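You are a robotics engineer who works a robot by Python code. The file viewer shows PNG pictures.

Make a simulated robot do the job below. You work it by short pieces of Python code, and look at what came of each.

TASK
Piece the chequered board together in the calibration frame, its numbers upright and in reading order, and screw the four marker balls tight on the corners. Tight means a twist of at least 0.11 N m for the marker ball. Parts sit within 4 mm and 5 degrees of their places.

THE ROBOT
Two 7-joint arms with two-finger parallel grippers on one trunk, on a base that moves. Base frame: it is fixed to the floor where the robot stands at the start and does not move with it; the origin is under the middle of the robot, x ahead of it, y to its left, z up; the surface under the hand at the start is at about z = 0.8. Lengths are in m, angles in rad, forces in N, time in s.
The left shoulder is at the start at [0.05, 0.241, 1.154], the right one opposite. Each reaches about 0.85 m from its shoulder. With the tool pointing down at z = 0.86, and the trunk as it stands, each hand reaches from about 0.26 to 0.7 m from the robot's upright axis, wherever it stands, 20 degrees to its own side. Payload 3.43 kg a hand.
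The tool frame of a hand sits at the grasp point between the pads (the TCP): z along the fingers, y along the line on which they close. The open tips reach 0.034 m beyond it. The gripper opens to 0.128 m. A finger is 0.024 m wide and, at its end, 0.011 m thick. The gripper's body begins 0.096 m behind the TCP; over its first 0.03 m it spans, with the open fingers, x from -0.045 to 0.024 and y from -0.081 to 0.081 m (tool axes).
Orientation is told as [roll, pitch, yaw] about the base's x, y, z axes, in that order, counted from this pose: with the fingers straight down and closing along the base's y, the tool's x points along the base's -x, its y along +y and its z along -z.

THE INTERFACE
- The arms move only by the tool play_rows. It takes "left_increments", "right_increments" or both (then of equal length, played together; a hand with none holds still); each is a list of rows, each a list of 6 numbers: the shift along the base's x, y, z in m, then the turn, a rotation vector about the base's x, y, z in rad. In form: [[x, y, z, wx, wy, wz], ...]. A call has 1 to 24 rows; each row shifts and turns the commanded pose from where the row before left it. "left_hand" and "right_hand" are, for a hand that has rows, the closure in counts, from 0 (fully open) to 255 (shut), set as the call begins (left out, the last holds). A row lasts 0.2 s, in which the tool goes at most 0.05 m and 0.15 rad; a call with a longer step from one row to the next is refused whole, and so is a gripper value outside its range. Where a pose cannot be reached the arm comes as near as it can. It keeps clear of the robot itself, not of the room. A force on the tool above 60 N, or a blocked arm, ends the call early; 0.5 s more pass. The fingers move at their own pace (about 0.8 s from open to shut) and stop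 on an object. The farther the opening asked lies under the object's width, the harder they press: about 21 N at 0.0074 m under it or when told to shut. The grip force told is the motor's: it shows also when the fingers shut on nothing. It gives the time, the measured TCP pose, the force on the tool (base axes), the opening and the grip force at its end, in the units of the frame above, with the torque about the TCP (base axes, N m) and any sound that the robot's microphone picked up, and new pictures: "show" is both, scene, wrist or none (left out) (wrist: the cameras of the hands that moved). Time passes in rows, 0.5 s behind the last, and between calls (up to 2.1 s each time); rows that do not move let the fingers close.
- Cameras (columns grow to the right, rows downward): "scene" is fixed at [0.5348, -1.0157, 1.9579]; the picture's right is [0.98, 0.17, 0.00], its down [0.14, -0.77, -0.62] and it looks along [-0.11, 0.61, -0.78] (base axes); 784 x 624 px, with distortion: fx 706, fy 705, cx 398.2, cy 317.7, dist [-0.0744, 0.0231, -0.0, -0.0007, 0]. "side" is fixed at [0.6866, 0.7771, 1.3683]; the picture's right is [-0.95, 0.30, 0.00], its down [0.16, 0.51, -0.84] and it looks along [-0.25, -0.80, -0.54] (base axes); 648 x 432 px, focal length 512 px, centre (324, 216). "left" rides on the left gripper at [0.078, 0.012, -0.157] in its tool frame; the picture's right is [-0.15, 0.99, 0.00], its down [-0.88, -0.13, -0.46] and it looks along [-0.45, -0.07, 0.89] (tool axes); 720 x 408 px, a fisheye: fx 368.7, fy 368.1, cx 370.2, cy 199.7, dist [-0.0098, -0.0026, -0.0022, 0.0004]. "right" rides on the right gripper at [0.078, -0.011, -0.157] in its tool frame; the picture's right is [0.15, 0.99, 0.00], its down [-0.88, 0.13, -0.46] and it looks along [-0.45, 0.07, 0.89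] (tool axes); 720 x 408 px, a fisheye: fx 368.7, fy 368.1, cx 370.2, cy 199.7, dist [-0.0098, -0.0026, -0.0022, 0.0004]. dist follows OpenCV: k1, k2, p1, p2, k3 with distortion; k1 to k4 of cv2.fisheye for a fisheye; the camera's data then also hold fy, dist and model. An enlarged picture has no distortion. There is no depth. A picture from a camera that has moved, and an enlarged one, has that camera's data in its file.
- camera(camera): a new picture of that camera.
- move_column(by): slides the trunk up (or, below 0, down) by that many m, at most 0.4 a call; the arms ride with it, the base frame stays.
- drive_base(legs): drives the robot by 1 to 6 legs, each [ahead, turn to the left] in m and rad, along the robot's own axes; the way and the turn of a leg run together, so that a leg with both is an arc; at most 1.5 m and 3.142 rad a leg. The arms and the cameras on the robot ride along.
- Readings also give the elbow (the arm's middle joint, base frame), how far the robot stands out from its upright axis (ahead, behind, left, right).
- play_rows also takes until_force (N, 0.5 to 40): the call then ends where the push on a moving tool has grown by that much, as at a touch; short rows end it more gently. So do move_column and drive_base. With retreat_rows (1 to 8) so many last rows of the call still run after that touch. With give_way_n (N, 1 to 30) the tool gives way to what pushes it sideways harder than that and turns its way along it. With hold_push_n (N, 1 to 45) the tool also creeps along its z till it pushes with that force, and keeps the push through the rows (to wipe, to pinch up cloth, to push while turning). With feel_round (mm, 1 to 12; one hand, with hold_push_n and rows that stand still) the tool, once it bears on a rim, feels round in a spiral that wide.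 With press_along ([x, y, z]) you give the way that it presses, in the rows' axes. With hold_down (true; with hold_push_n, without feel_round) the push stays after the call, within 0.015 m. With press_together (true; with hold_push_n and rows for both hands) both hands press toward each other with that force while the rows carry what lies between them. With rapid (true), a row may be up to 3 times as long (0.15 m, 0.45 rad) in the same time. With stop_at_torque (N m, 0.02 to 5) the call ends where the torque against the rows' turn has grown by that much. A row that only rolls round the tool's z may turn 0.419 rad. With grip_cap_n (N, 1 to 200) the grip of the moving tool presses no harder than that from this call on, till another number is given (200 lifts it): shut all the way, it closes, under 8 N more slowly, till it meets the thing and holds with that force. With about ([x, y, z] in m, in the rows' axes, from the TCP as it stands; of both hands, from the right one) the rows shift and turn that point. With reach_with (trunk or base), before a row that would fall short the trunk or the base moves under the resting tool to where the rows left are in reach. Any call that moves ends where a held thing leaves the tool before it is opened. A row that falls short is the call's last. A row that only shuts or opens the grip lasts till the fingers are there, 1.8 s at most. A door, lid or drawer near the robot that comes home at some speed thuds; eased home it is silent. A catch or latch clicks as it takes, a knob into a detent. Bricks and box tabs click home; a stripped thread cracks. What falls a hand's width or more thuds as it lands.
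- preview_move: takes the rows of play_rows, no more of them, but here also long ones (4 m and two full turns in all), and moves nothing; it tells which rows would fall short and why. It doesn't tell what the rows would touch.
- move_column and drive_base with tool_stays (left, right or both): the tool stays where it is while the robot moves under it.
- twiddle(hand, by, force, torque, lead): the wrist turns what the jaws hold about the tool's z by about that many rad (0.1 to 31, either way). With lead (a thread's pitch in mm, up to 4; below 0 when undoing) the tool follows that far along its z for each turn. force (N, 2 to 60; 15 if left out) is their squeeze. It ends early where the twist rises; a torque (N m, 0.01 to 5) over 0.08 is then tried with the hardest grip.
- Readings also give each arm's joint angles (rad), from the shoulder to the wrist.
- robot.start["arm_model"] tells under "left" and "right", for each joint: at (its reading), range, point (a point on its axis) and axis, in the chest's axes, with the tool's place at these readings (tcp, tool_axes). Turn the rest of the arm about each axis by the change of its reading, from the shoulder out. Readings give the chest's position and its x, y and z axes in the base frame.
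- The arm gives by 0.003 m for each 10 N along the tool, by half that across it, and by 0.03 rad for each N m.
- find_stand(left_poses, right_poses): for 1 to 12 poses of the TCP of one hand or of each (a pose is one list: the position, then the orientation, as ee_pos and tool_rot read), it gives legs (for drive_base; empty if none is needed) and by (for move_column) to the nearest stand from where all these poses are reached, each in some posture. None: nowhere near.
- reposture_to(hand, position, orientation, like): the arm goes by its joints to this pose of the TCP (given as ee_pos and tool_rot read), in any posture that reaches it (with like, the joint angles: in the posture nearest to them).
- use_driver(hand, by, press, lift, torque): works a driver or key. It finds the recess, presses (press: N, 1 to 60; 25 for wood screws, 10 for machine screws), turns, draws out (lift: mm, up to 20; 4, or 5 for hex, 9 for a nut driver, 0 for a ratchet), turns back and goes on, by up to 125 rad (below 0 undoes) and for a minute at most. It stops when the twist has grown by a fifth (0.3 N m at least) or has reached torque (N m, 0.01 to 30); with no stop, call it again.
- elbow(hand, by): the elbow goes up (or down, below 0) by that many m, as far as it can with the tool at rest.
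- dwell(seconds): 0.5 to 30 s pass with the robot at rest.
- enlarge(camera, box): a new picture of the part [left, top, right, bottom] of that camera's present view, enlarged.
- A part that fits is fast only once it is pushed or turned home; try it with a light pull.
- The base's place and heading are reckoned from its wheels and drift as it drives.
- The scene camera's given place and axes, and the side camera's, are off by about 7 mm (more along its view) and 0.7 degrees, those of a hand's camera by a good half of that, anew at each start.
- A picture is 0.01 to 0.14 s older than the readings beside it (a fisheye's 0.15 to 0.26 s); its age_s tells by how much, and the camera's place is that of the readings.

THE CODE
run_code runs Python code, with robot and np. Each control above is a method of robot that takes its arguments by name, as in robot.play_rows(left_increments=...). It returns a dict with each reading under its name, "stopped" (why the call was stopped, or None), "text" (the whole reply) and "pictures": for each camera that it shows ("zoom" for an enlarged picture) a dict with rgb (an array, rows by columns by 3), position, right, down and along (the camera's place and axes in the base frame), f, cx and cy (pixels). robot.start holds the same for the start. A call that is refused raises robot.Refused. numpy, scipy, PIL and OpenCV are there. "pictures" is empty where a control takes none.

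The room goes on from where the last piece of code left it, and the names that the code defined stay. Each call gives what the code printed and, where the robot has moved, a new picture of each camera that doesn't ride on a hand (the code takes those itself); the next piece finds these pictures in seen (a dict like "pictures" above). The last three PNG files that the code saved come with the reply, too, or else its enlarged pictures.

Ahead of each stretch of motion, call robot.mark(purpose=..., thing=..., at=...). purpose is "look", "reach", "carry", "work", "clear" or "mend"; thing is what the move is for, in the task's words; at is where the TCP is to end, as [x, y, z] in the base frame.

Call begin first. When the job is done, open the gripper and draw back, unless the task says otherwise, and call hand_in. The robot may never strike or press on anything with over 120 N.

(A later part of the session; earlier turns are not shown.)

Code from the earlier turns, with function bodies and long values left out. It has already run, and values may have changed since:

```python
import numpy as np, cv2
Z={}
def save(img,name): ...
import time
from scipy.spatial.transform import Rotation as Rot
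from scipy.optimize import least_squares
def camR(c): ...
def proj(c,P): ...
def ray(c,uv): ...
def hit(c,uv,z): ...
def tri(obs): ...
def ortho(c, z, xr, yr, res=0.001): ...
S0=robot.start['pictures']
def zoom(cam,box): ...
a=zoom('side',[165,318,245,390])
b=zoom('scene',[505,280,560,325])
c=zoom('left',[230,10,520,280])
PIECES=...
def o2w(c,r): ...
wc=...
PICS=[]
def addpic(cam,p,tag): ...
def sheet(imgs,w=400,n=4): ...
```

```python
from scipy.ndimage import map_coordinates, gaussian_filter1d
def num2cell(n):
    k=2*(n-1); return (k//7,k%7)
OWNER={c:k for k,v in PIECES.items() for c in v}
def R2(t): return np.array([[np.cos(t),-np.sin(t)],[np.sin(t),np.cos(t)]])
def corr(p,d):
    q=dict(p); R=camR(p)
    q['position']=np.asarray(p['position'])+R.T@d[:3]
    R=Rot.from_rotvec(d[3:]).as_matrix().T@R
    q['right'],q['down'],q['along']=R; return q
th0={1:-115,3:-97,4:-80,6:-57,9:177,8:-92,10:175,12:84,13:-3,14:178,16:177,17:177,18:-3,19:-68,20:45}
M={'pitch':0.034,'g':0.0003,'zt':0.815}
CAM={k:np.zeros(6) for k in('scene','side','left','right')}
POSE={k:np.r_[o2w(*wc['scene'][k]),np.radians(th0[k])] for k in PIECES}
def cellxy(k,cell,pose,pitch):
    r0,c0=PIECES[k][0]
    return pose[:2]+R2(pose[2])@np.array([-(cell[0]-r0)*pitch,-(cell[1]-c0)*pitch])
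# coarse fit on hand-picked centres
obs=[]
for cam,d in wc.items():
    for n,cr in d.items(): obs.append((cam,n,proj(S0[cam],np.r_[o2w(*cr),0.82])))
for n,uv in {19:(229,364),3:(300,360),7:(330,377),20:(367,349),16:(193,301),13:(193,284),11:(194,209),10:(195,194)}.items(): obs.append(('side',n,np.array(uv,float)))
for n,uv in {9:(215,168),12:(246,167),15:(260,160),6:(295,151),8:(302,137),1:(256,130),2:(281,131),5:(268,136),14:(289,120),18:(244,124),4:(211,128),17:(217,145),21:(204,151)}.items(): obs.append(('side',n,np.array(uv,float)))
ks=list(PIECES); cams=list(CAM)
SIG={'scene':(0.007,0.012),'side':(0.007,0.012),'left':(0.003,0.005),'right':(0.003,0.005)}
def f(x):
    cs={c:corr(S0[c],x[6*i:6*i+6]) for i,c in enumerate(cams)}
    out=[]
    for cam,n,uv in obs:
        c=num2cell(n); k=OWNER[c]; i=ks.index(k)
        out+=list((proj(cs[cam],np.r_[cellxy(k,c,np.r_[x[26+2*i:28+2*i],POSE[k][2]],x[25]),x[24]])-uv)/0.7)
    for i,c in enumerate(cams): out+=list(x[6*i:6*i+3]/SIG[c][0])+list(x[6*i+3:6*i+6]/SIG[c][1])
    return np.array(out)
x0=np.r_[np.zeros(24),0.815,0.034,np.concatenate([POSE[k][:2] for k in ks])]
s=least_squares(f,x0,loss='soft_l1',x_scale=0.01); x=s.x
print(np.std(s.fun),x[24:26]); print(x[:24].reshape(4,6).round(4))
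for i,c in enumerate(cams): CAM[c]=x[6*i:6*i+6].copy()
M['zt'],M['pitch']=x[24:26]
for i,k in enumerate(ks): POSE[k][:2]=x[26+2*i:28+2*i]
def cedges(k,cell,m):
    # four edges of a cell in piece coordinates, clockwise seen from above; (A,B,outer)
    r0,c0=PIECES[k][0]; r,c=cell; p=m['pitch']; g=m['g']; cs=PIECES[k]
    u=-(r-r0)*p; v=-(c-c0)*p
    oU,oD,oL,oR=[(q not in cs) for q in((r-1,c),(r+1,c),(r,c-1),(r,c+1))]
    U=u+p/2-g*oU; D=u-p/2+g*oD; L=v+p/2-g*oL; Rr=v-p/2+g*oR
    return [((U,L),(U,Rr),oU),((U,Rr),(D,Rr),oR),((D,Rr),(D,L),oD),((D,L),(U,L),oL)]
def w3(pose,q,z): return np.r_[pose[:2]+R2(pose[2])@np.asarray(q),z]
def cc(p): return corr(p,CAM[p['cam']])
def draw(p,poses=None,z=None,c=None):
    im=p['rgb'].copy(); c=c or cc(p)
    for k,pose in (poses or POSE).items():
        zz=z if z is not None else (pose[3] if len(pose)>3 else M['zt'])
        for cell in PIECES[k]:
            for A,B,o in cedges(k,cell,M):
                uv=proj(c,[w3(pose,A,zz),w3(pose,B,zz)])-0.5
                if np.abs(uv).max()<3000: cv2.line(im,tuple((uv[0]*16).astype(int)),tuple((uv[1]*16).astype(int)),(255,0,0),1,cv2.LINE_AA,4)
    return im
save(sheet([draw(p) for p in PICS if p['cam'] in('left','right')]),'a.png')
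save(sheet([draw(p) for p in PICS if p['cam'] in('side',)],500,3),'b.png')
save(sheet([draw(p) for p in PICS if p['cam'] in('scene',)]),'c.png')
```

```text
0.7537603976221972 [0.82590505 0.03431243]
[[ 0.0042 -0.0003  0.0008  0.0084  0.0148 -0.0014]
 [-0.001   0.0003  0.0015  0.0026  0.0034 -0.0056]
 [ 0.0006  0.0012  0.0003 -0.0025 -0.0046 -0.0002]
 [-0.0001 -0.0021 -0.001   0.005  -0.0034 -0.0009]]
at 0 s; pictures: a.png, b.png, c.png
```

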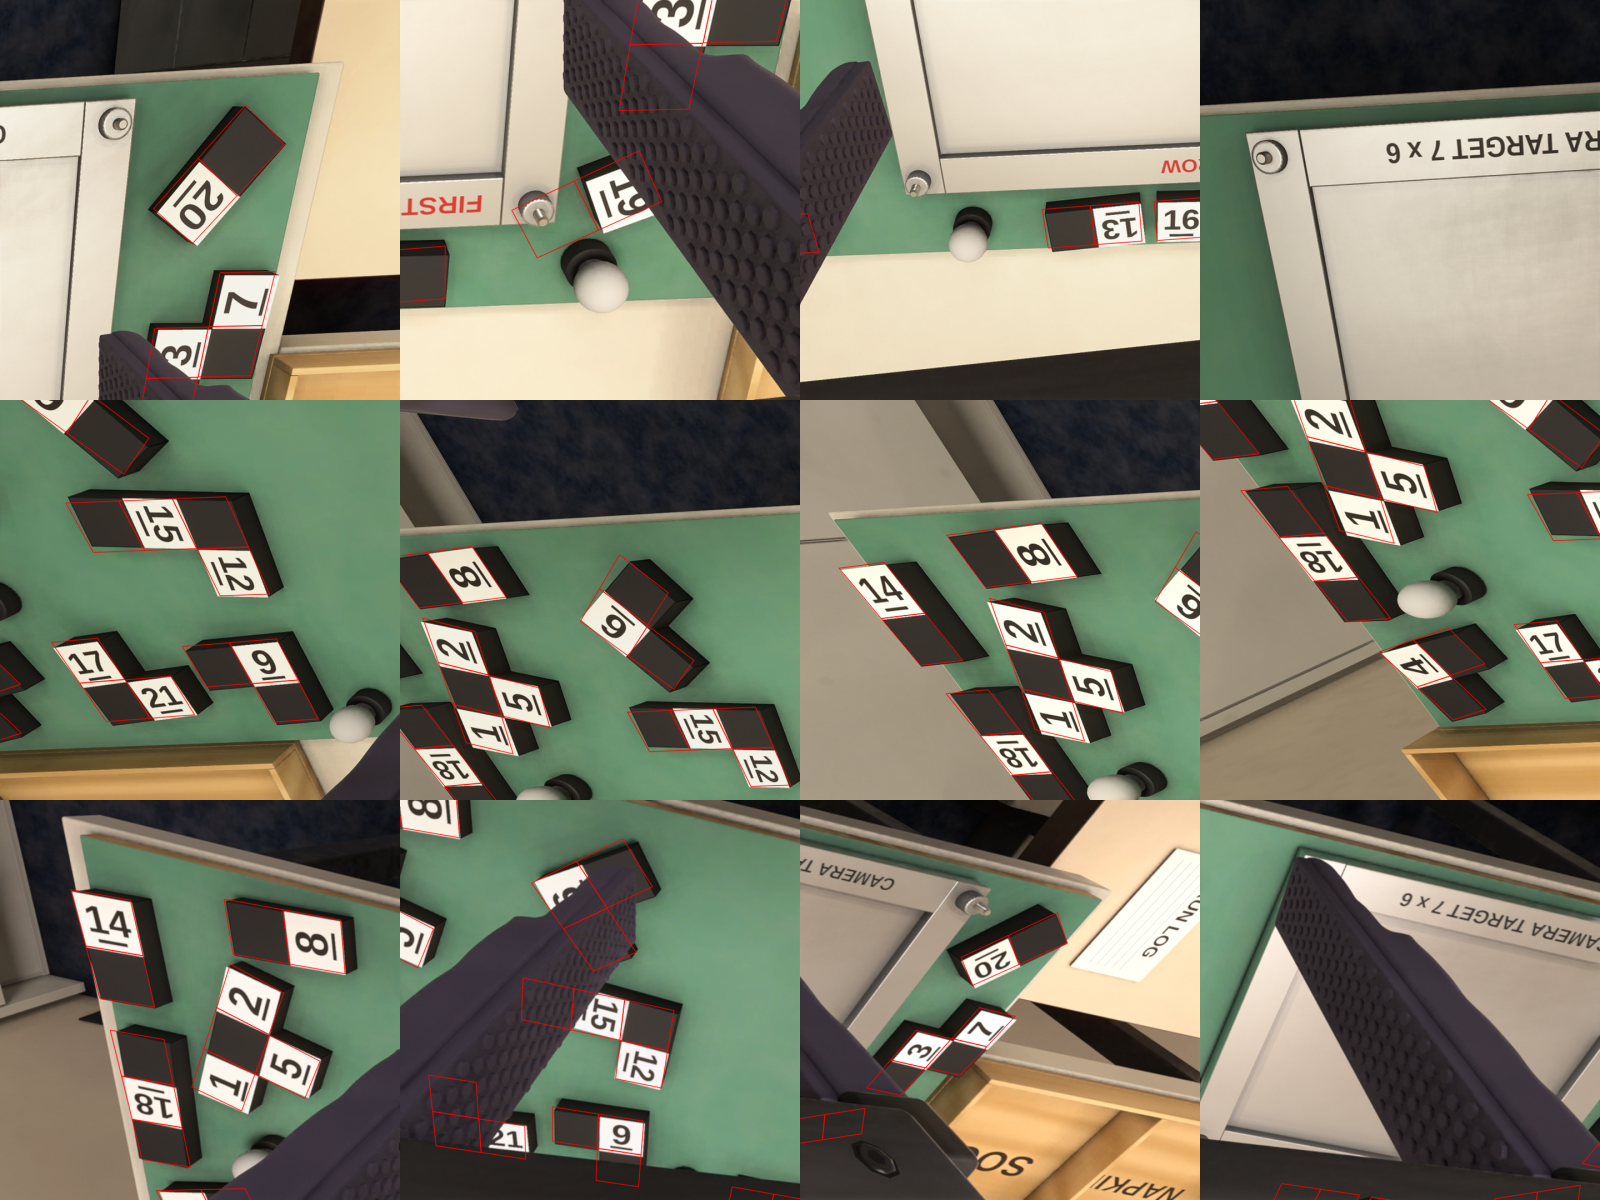

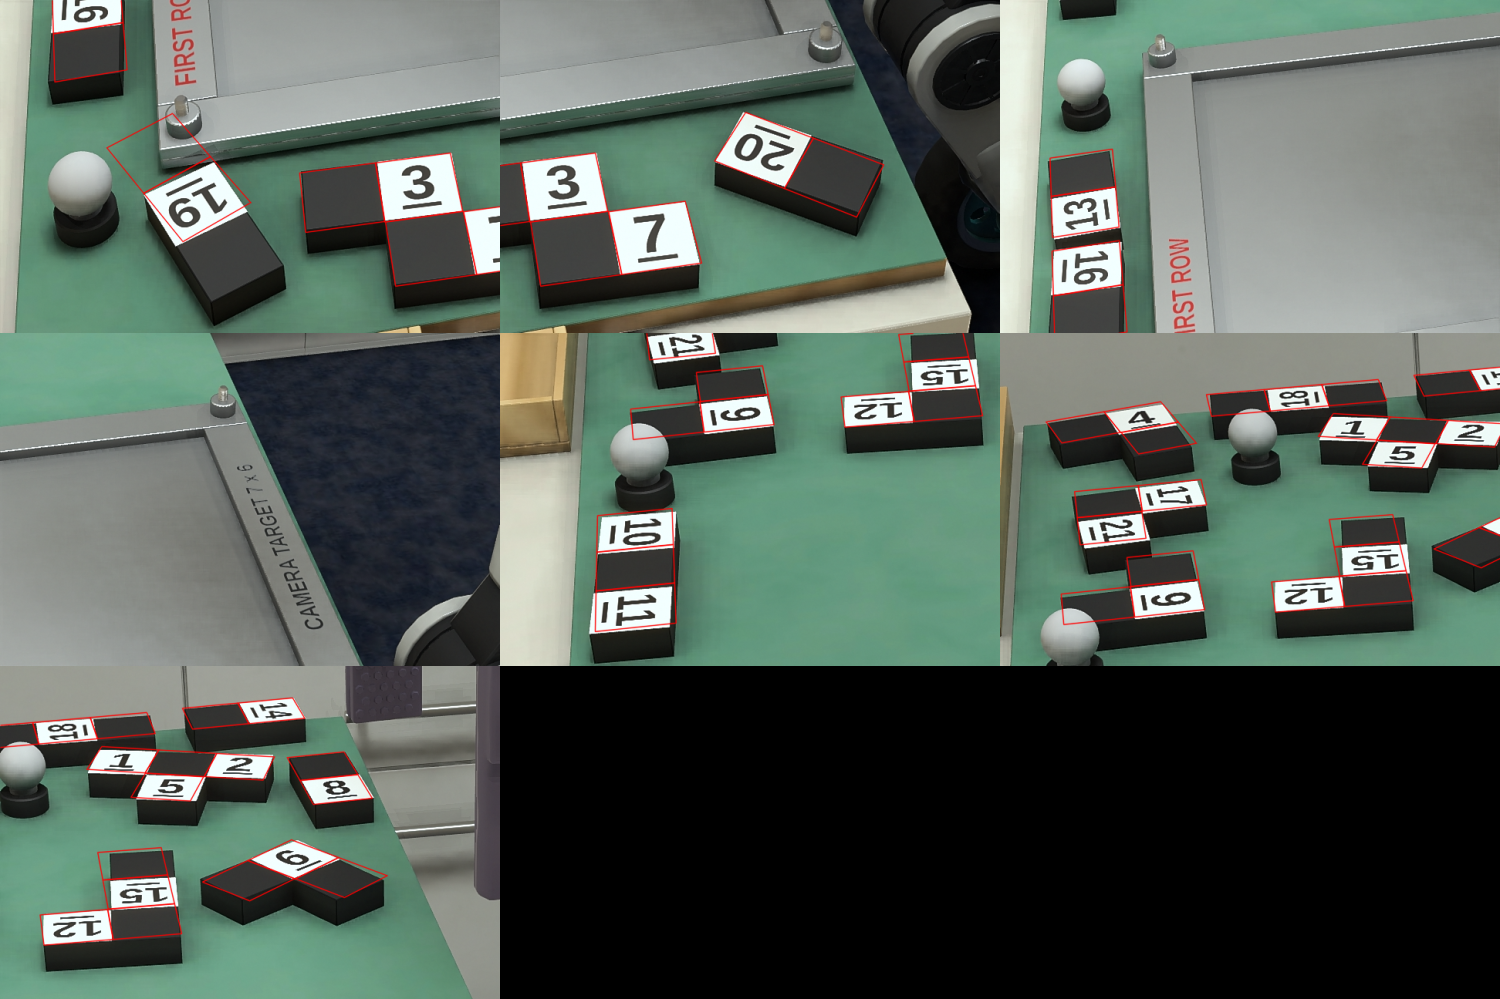

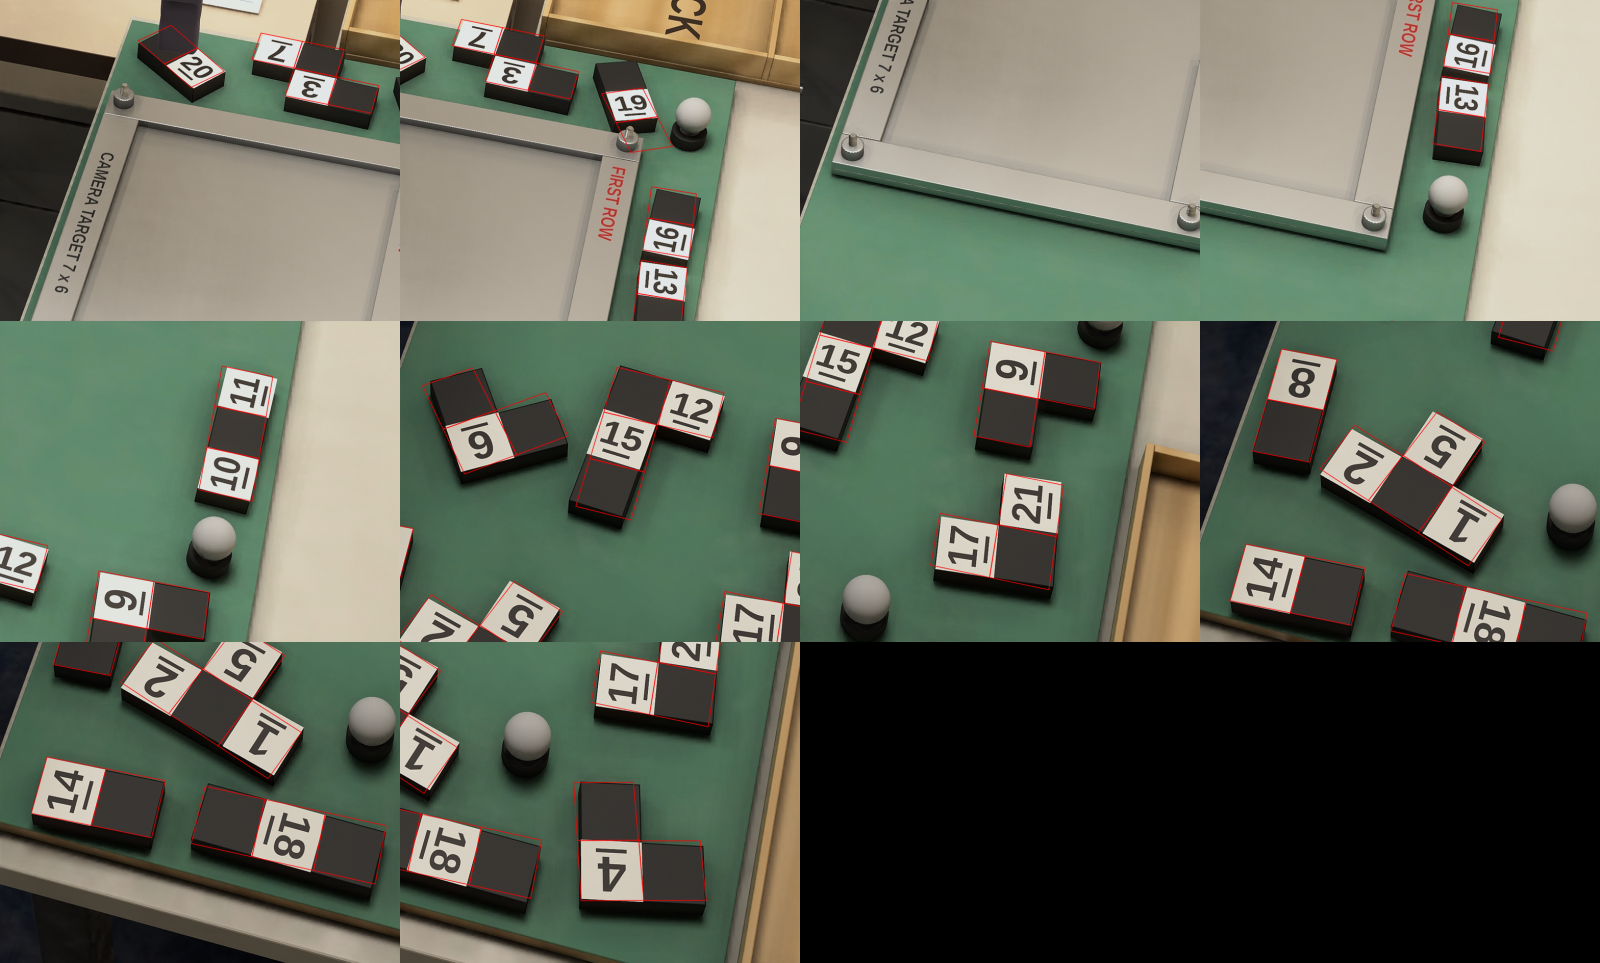

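```python
POSE[19][2]=np.radians(112); M['T']=0.015; M['bw']=0.0; M['bb']=0.0
def chan(p):
    if 'R' not in p:
        im=p['rgb'].astype(np.float32); p['R']=im[...,0]; p['G']=im[...,1]
    return p
def findedge(img,a,b,nrm,rng,pol,thr,t0=0.15,t1=0.85,n=14,maxres=0.6):
    # a,b pixel ends; nrm outward normal; pol=+1: brighter outside
    H,W=img.shape; ts=np.linspace(t0,t1,n); P=a[None]+(b-a)[None]*ts[:,None]
    ss=np.arange(-rng-2,rng+2.01,0.25)
    Q=P[:,None,:]+nrm[None,None,:]*ss[None,:,None]
    ok=((Q[...,0]>1)&(Q[...,0]<W-2)&(Q[...,1]>1)&(Q[...,1]<H-2)).all(1)
    if ok.sum()<0.7*n: return None
    V=map_coordinates(img,[Q[...,1]-0.5,Q[...,0]-0.5],order=1)
    G=gaussian_filter1d(V,3.5,axis=1,order=1)*4*pol
    pts=[]
    for i in np.where(ok)[0]:
        g=G[i]; j=8+np.argmax(g[8:-8])
        if g[j]<thr or j==8 or j==len(g)-9: continue
        d=0.5*(g[j-1]-g[j+1])/(g[j-1]-2*g[j]+g[j+1]-1e-9)
        pts.append((ts[i],ss[j]+0.25*d))
    if len(pts)<0.7*n: return None
    pts=np.array(pts)
    for it in range(3):
        co=np.polyfit(pts[:,0],pts[:,1],1); e=pts[:,1]-np.polyval(co,pts[:,0])
        if np.abs(e).max()>maxres*1.5: pts=np.delete(pts,np.argmax(np.abs(e)),0)
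    if e.std()>maxres: return None
    tt=np.array([pts[:,0].min()*0.8+pts[:,0].max()*0.2,pts[:,0].min()*0.2+pts[:,0].max()*0.8])
    return a[None]+(b-a)[None]*tt[:,None]+nrm[None]*np.polyval(co,tt)[:,None]
def measure(p,c,k,pose,z,rng_m,black=True,bottom=True):
    chan(p); out=[]; cp=np.asarray(c['position'])
    for cell in PIECES[k]:
        white=(cell[0]+cell[1])%2==0
        for ei,(A,B,o) in enumerate(cedges(k,cell,M)):
            A3,B3=w3(pose,A,z),w3(pose,B,z); d=B3-A3; no=np.array([-d[1],d[0],0])/np.linalg.norm(d)
            facing=np.dot(cp-A3,no)/np.linalg.norm(cp-A3)
            kinds=[]
            if white: kinds.append('w')
            elif o and black and facing<0: kinds.append('t')
            if o and bottom and facing>0.25: kinds.append('b')
            for kind in kinds:
                dz=np.array([0,0,-M['T']*(kind=='b')])
                if np.dot(A3-cp,c['along'])<0.02: continue
                a,b,m=proj(c,[A3+dz,B3+dz,(A3+B3)/2+dz+no*0.001])
                if np.linalg.norm(b-a)<20: continue
                t=(b-a)/np.linalg.norm(b-a); nr=np.array([-t[1],t[0]]); sc=np.dot(m-a,nr); nr=nr*np.sign(sc)
                rng=max(1.5,abs(sc)*rng_m*1000)
                e=findedge(p['R'],a,b,nr,rng,-1,14) if kind=='w' else findedge(p['G'],a,b,nr,rng,1,7)
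                if e is not None: out.append((k,cell,ei,kind,e,nr))
    return out
class Par:
    def __init__(s): s.n={}; s.x=[]; s.sig=[]; s.mu=[]
    def add(s,name,v,sig=None,mu=None):
        v=np.atleast_1d(np.asarray(v,float)); s.n[name]=slice(len(s.x),len(s.x)+len(v)); s.x+=list(v)
        s.sig+=list(np.broadcast_to(np.inf if sig is None else sig,v.shape)); s.mu+=list(v if mu is None else np.broadcast_to(mu,v.shape))
    def solve(s,fun,loss='soft_l1',nfev=40):
        sig=np.array(s.sig); mu=np.array(s.mu); ip=np.isfinite(sig); n=len(fun({k:np.array(s.x)[v] for k,v in s.n.items()}))
        def F(x):
            r=fun({k:x[v] for k,v in s.n.items()})
            if loss: r=np.sign(r)*np.sqrt(np.log1p((r/2)**2))*2
            return np.r_[r,((x-mu)/sig)[ip]]
        r=least_squares(F,np.array(s.x),x_scale=0.01,max_nfev=nfev,method='trf',diff_step=None)
        try: sd=np.sqrt(np.diag(np.linalg.inv(r.jac.T@r.jac+1e-9*np.eye(len(r.x)))))
        except Exception: sd=r.x*0
        s.v={k:r.x[v] for k,v in s.n.items()}; s.sd={k:sd[v] for k,v in s.n.items()}; s.res=fun(s.v); return s.v
def pack(ms):
    # measured piece edges -> arrays; local ends = pitch*P + g*Gc
    P=[];Gc=[]
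    for k,cell,ei,kind,e,nr in ms:
        e1=cedges(k,cell,{'pitch':1,'g':0})[ei]; e2=cedges(k,cell,{'pitch':0,'g':1})[ei]
        P.append(e1[:2]); Gc.append(e2[:2])
    return dict(k=[m[0] for m in ms],P=np.array(P,float),G=np.array(Gc,float),b=np.array([m[3]=='b' for m in ms]),w=np.array([m[3]=='w' for m in ms]),e=np.array([m[4] for m in ms]),n=np.array([m[5] for m in ms]))
def lineres(c,E3,e,n):
    uv=proj(c,E3); t=uv[:,1]-uv[:,0]; t/=np.linalg.norm(t,axis=1)[:,None]; nr=np.stack([-t[:,1],t[:,0]],-1); nr*=np.sign((nr*n).sum(1))[:,None]
    return ((e-uv[:,:1])*nr[:,None,:]).sum(-1)
def pres(c,pk,poses,m):
    L=pk['P']*m['pitch']+pk['G']*m['g']; ps=np.array([poses[k] for k in pk['k']]); cs,sn=np.cos(ps[:,2:3]),np.sin(ps[:,2:3])
    z=(ps[:,3] if ps.shape[1]>3 else m['zt'])-m['T']*pk['b']
    E=np.stack([ps[:,:1]+cs*L[...,0]-sn*L[...,1],ps[:,1:2]+sn*L[...,0]+cs*L[...,1],np.repeat(z[:,None],2,1)],-1)
    return lineres(c,E,pk['e'],pk['n'])-np.where(pk['w'],m['bw'],m['bb'])[:,None]
def BA0(rng,black):
    D=[]
    for p in PICS:
        c=cc(p); ms=[m for k in POSE for m in measure(p,c,k,POSE[k],M['zt'],rng,black,black)]
        if ms: D.append((p,pack(ms)))
    P=Par()
    for c in CAM: P.add(c,CAM[c],[SIG[c][0]]*3+[SIG[c][1]]*3,0)
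    for k in POSE: P.add(k,POSE[k])
    for k in('pitch','g','zt','T'): P.add(k,M[k],0.02)
    P.add('bw',M['bw'],1); P.add('bb',M['bb'],1)
    def fun(v):
        m={k:v[k][0] for k in('pitch','g','zt','T','bw','bb')}
        return np.concatenate([pres(corr(p,v[p['cam']]),pk,v,m).ravel() for p,pk in D])/0.4
    v=P.solve(fun)
    for c in CAM: CAM[c]=v[c]
    for k in POSE: POSE[k]=v[k]
    for k in('pitch','g','zt','T','bw','bb'): M[k]=v[k][0]
    print(len(P.res),'med px',np.median(np.abs(P.res))*0.4,{k:round(M[k],5) for k in M}); return P,D
t=time.time()
BA0(0.0025,False); BA0(0.0012,False); BA0(0.002,True); P,D=BA0(0.001,True)
print(time.time()-t)
for c in CAM: print(c,CAM[c].round(4),P.sd[c].round(4))
print({k:P.sd[k].round(5) for k in('pitch','g','zt','T')})
for k in POSE: print(k,POSE[k][:2].round(4),np.degrees(POSE[k][2]).round(2),P.sd[k].round(4))
for p,pk in D:
    r=pres(cc(p),pk,POSE,M); print(p['cam'],len(r),np.median(np.abs(r)).round(2),end=' | ')
```

```text
752 med px 0.15649930366605658 {'pitch': np.float64(0.03414), 'g': np.float64(9e-05), 'zt': np.float64(0.82723), 'T': np.float64(0.015), 'bw': np.float64(-0.3638), 'bb': np.float64(0.0)}
916 med px 0.16568716580790355 {'pitch': np.float64(0.03416), 'g': np.float64(0.00012), 'zt': np.float64(0.82725), 'T': np.float64(0.015), 'bw': np.float64(-0.30878), 'bb': np.float64(0.0)}
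1460 med px 0.13988784847046953 {'pitch': np.float64(0.03416), 'g': np.float64(0.00012), 'zt': np.float64(0.82732), 'T': np.float64(0.01531), 'bw': np.float64(-0.31407), 'bb': np.float64(-0.68592)}
1464 med px 0.1381385919603409 {'pitch': np.float64(0.03416), 'g': np.float64(0.00012), 'zt': np.float64(0.82731), 'T': np.float64(0.01531), 'bw': np.float64(-0.31574), 'bb': np.float64(-0.68498)}
22.840016841888428
scene [ 0.0033 -0.0007  0.0005  0.0088  0.0162 -0.0054] [0.0033 0.0025 0.0053 0.0002 0.0017 0.0021]
side [ 0.0022  0.001   0.0017  0.0036 -0.0013 -0.0023] [0.0031 0.0026 0.0039 0.0001 0.0023 0.0015]
left [ 0.0006  0.0017  0.0011 -0.0014 -0.0056 -0.0018] [0.0021 0.002  0.002  0.0002 0.0012 0.0024]
right [-0.0002 -0.0015 -0.0014  0.0048 -0.0041 -0.0029] [0.0021 0.0021 0.0019 0.0003 0.0012 0.0024]
{'pitch': array([0.00015]), 'g': array([1.e-05]), 'zt': array([0.00282]), 'T': array([7.e-05])}
1 [ 0.4804 -0.4919] -111.34 [0.0024 0.0028 0.0027]
3 [0.5713 0.3059] -98.07 [0.0023 0.0025 0.0028]
4 [ 0.5956 -0.5421] -83.03 [0.0026 0.003  0.0031]
6 [ 0.4176 -0.3371] -62.94 [0.0021 0.0023 0.0029]
9 [ 0.6101 -0.3062] 177.96 [0.0023 0.0024 0.0029]
8 [ 0.3721 -0.4189] -91.79 [0.0022 0.0025 0.003 ]
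10 [ 0.6676 -0.201 ] 172.6 [0.0024 0.0022 0.0029]
12 [ 0.5413 -0.2918] 80.42 [0.0022 0.0023 0.0028]
13 [0.6979 0.0999] -0.86 [0.0024 0.0022 0.0033]
14 [ 0.3791 -0.543 ] 177.88 [0.0024 0.0029 0.003 ]
16 [0.7008 0.1436] 173.26 [0.0025 0.0023 0.0031]
17 [ 0.5928 -0.4292] 180.52 [0.0024 0.0026 0.0029]
18 [ 0.5034 -0.5466] -6.08 [0.0025 0.003  0.0028]
19 [0.667  0.2868] 106.6 [0.0025 0.0025 0.0034]
20 [0.4794 0.3113] 47.47 [0.0022 0.0025 0.0031]
scene 19 0.12 | scene 32 0.13 | scene 12 0.11 | scene 18 0.2 | scene 30 0.2 | scene 22 0.22 | scene 29 0.28 | scene 23 0.16 | scene 23 0.25 | side 19 0.07 | side 17 0.11 | side 12 0.09 | side 34 0.1 | side 68 0.14 | side 61 0.14 | left 17 0.13 | left 7 0.15 | left 11 0.09 | left 45 0.07 | left 51 0.14 | left 42 0.15 | left 46 0.13 | right 46 0.19 | right 26 0.12 | right 22 0.25 |
at 0 s; pictures: none, as the robot has not moved
```

```python
Z['frame']['cam']='scene'; Z['side']['cam']='side'; Z['l_frame']['cam']='left'
FP={}
for nm,a,b,l in [('studFL',(566,203),(185,259),(591,556)),('studFR',(497,537),(170,52),(147,574)),('studNL',(177,129),(502,211),(633,128)),('studNR',(67,449),(417,25),(63,163)),('inFL',(532,239),(205,258),(560,524)),('inNL',(195,175),(472,218),(586,164)),('inFR',(470,530),(190,75),(176,542)),('inNR',(104,456),(405,50),(115,192)),
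    ('ballA',(647,187),(120,313),(636,611)),('ballB',(588,524),(120,82),(208,632))]:
    q,e=tri([(cc(Z['frame']),a),(cc(Z['side']),b),(cc(Z['l_frame']),l)]); FP[nm]=q; print(nm,q.round(4),np.round(e,4))
def zoomat(cam,P,half,base=None):
    c=corr(base or S0[cam],CAM[cam]); uv=proj(c,P); H,W=S0[cam]['rgb'].shape[:2]
    hw=half*(W/H if cam in('scene','side') else 1)
    box=[max(0,uv[0]-hw),max(0,uv[1]-half),min(W,uv[0]+hw),min(H,uv[1]+half)]
    p=dict(zoom(cam,box)); p['cam']=cam; return p
CZ={}
for cam,half in(('scene',18),('side',30),('left',26)):
    for k in('FL','FR','NL','NR'):
        CZ[cam,k]=zoomat(cam,(FP['stud'+k]+FP['in'+k])/2,half)
    save(sheet([CZ[cam,k]['rgb'] for k in('FL','FR','NL','NR')],CZ[cam,k]['rgb'].shape[1],2),cam+'.png')
    print([CZ[cam,k]['rgb'].shape for k in('FL','FR','NL','NR')])
```

```text
studFL [0.6639 0.2407 0.8444] [0.0008 0.0007 0.0014]
studFR [ 0.6396 -0.031   0.8445] [0.0013 0.0015 0.0026]
studNL [0.4282 0.2611 0.8458] [0.0006 0.0006 0.0002]
studNR [ 0.4039 -0.0095  0.8448] [0.0001 0.0002 0.0002]
inFL [0.6485 0.2259 0.8267] [0.0005 0.0012 0.0011]
inNL [0.4432 0.2434 0.8269] [0.0009 0.0018 0.001 ]
inFR [ 0.6266 -0.0131  0.828 ] [0.0007 0.0002 0.0007]
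inNR [0.4216 0.0057 0.8274] [0.0014 0.0009 0.001 ]
ballA [0.7129 0.2712 0.838 ] [0.0003 0.0004 0.0006]
ballB [ 0.6896 -0.0056  0.8381] [0.0004 0.0004 0.0003]
[(630, 784, 3), (630, 784, 3), (630, 784, 3), (630, 784, 3)]
[(432, 648, 3), (432, 648, 3), (432, 648, 3), (432, 648, 3)]
[(720, 720, 3), (720, 720, 3), (720, 720, 3), (720, 720, 3)]
at 0 s; pictures: scene.png, side.png, left.png
```

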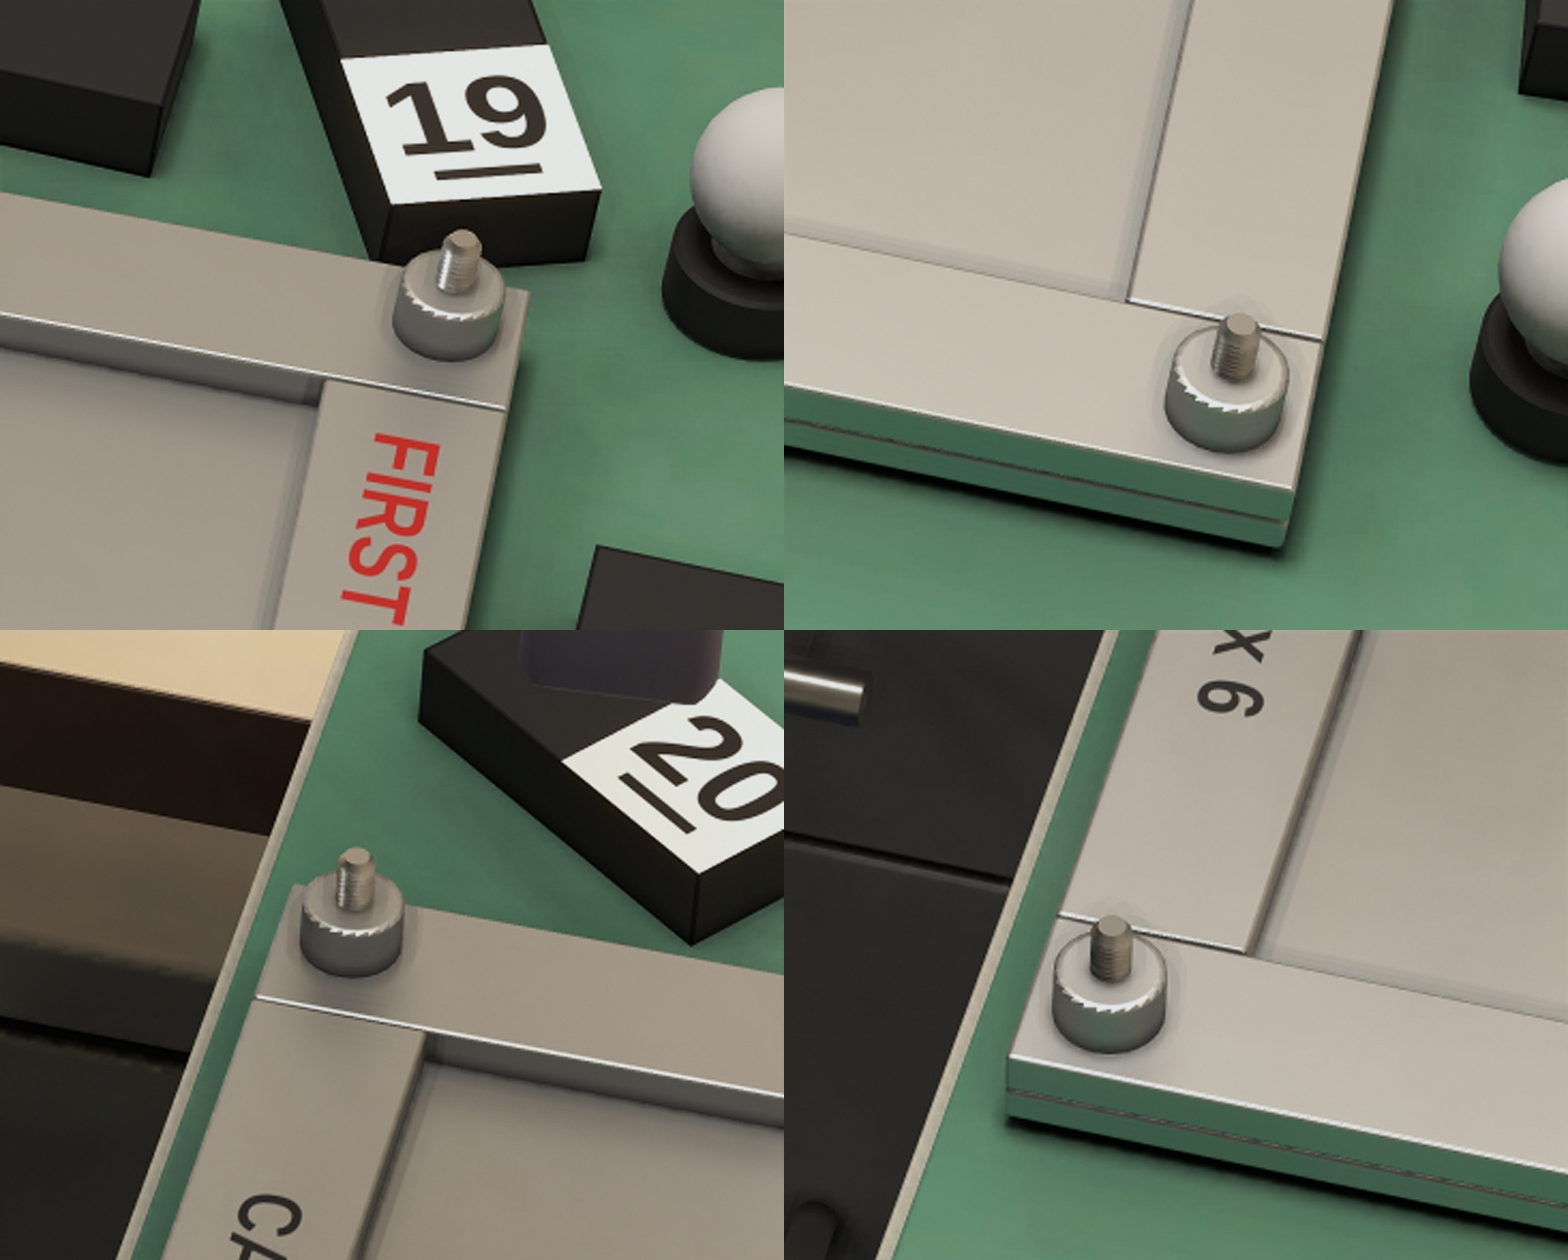

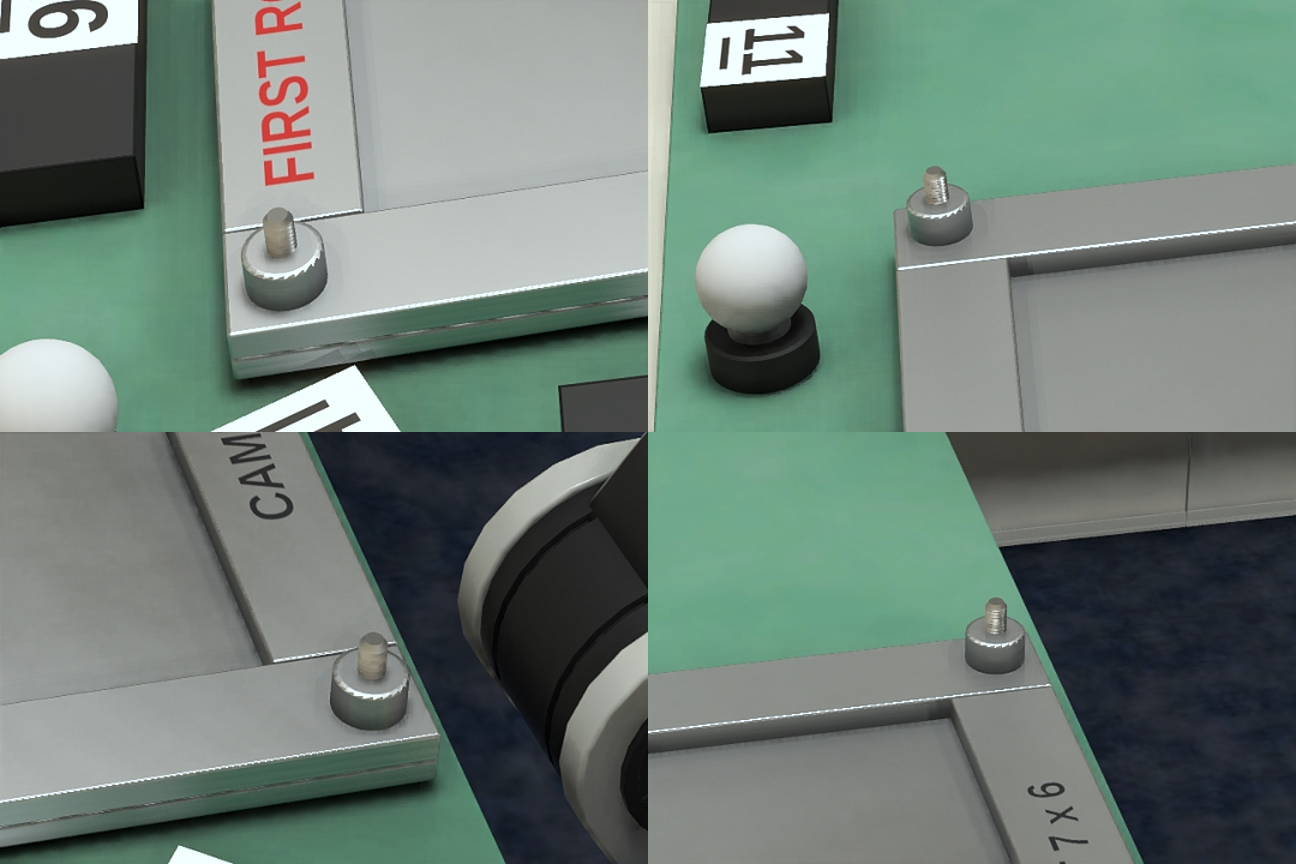

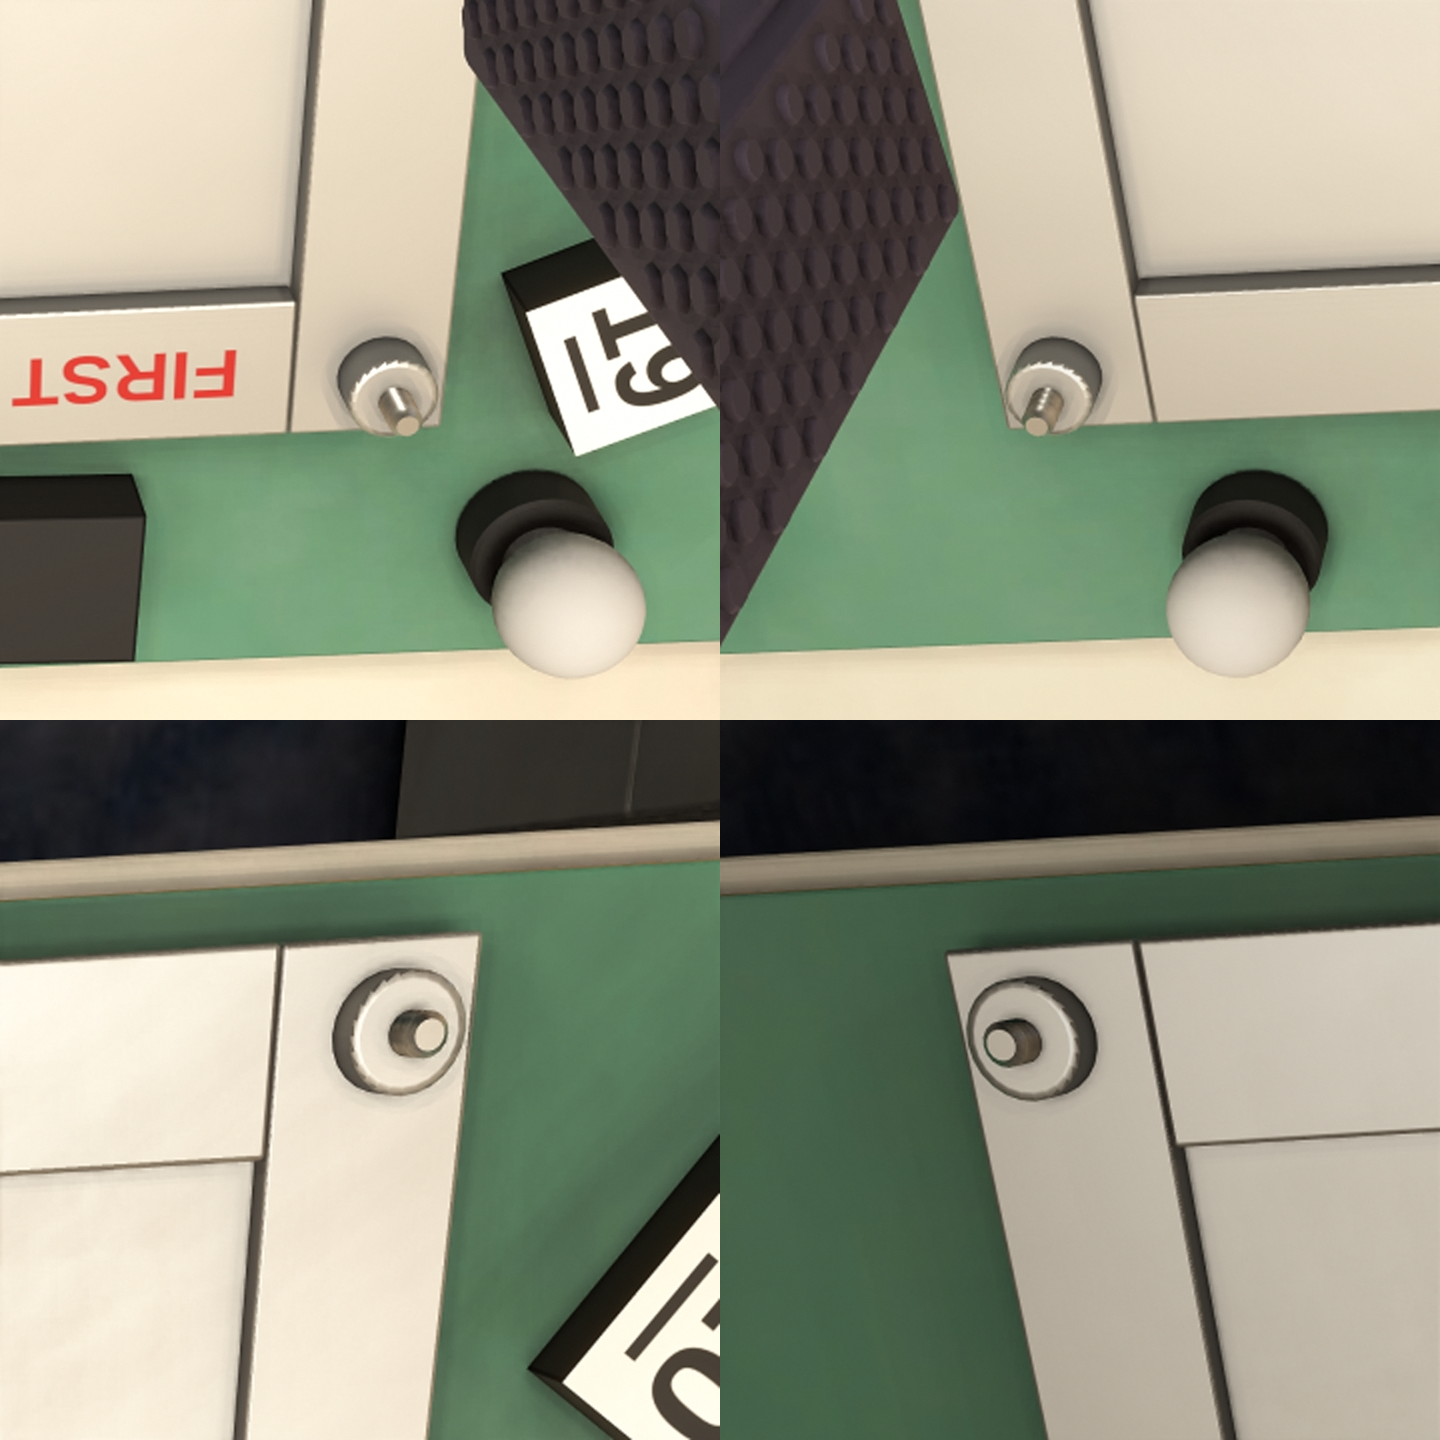

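```python
off={'scene':(784,630),'side':(648,432),'left':(720,720)}; ti={'FL':(0,0),'FR':(1,0),'NL':(0,1),'NR':(1,1)}
sg={'FL':(1,1),'FR':(1,-1),'NL':(-1,1),'NR':(-1,-1)}
clicks={'scene':{'stud':dict(FL=(463,240),FR=(1241,324),NL=(357,858),NR=(1113,926)),'in':dict(FL=(323,379),FR=(1127,301),NL=(427,1031),NR=(1250,952)),'fl':dict(NL=(424,1063)),'out':dict(FL=(530,292),FR=(1293,489),NR=(1008,1055),NL=(294,885)),'bot':dict(FR=(1283,549),NR=(1007,1115)),'seam':dict(FR=(1287,522),NR=(1007,1090))},
'side':{'stud':dict(FL=(278,214),FR=(934,171),NL=(373,638),NR=(996,602)),'in':dict(FL=(362,211),FR=(1009,258),NL=(273,662),NR=(953,699)),'fl':dict(NR=(950,717)),'out':dict(FL=(229,334),NL=(439,735))},
'left':{'stud':dict(FL=(407,426),FR=(1036,425),NL=(430,1033),NR=(1001,1044)),'in':dict(FL=(296,302),FR=(1136,295),NL=(262,1159),NR=(1178,1145)),'fl':dict(FL=(292,286),FR=(1140,279)),'out':dict(FL=(440,425),FR=(1008,429),NL=(481,934),NR=(947,953))}}
FO=[]
for cam,d in clicks.items():
    for kind,dd in d.items():
        for k,uv in dd.items(): FO.append((CZ[cam,k],kind,k,np.array(uv,float)+0.5-np.array(ti[k])*off[cam]))
def fpt(v,kind,k):
    ab={'stud':v['sab'],'in':v['iab'],'fl':v['iab'],'out':v['oab'],'bot':v['oab'],'seam':v['oab']}[kind]
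    z=v['fz'][{'stud':0,'in':1,'out':1,'fl':2,'seam':2,'bot':3}[kind]]
    return w3(v['F'],ab*np.array(sg[k]),z)
P=Par(); P.add('F',[0.535,0.115,-0.087]); P.add('sab',[0.118,0.136]); P.add('iab',[0.103,0.12]); P.add('oab',[0.128,0.146]); P.add('fz',[0.845,0.827,0.82,0.812])
FR=P.solve(lambda v:np.concatenate([proj(cc(p),fpt(v,kind,k))-uv for p,kind,k,uv in FO]),loss=None)
print({k:v.round(5) for k,v in FR.items()}); print(P.res.reshape(-1,2).round(1).T)
print('inner',FR['iab']*2,'pieces',6*M['pitch'],7*M['pitch'],'mat',M['zt']-M['T'])
BZ=[]
B0={'A':FP['ballA'],'B':FP['ballB'],'C':hit(corr(S0['scene'],CAM['scene']),[519,395],0.838)[0],'D':hit(corr(S0['scene'],CAM['scene']),[441,491],0.838)[0]}
for k,q in B0.items():
    for cam,h in(('scene',16),('side',22),('left',18)): p=zoomat(cam,q-[0,0,0.005],h); p['ball']=k; BZ.append(p)
save(sheet([p['rgb'] for p in BZ],480,3),'a.png')
```

```text
{'F': array([ 0.5347 ,  0.11539, -0.08927]), 'sab': array([0.11885, 0.13589]), 'iab': array([0.10295, 0.11951]), 'oab': array([0.13057, 0.14761]), 'fz': array([0.84501, 0.82676, 0.82028, 0.81416])}
[[ 0.7  0.8  0.1 -0.2  2.6 -0.1 -0.6 -3.6 -0.2 -0.   0.9  0.3  0.6 -2.9
  -0.4 -0.2  0.4 -1.  -0.8  0.6 -0.5  0.5 -2.3 -0.9 -2.5  0.1 -0.7  0.6
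   0.6  1.3 -1.4  0.8  0.2 -2.   0.3 -2.8 -4.1  1.  -0.8  1.  -0.5 -1.9]
 [-0.7  0.2 -1.7 -0.3  0.1 -1.4  1.   0.3  0.1 -0.6  1.5  0.6 -1.6 -0.4
  -0.3 -1.5 -3.9  1.4  0.   1.1 -0.1  0.1  0.3  0.3 -0.   2.3  1.5  0.3
  -1.   0.7  1.2  1.4 -1.  -0.5 -0.   1.8 -2.  -2.  -0.  -0.6 -1.2  0.1]]
inner [0.20589036 0.23902169] pieces 0.20494555165009687 0.23910314359177967 mat 0.8120066012210772
at 0 s; pictures: a.png
```

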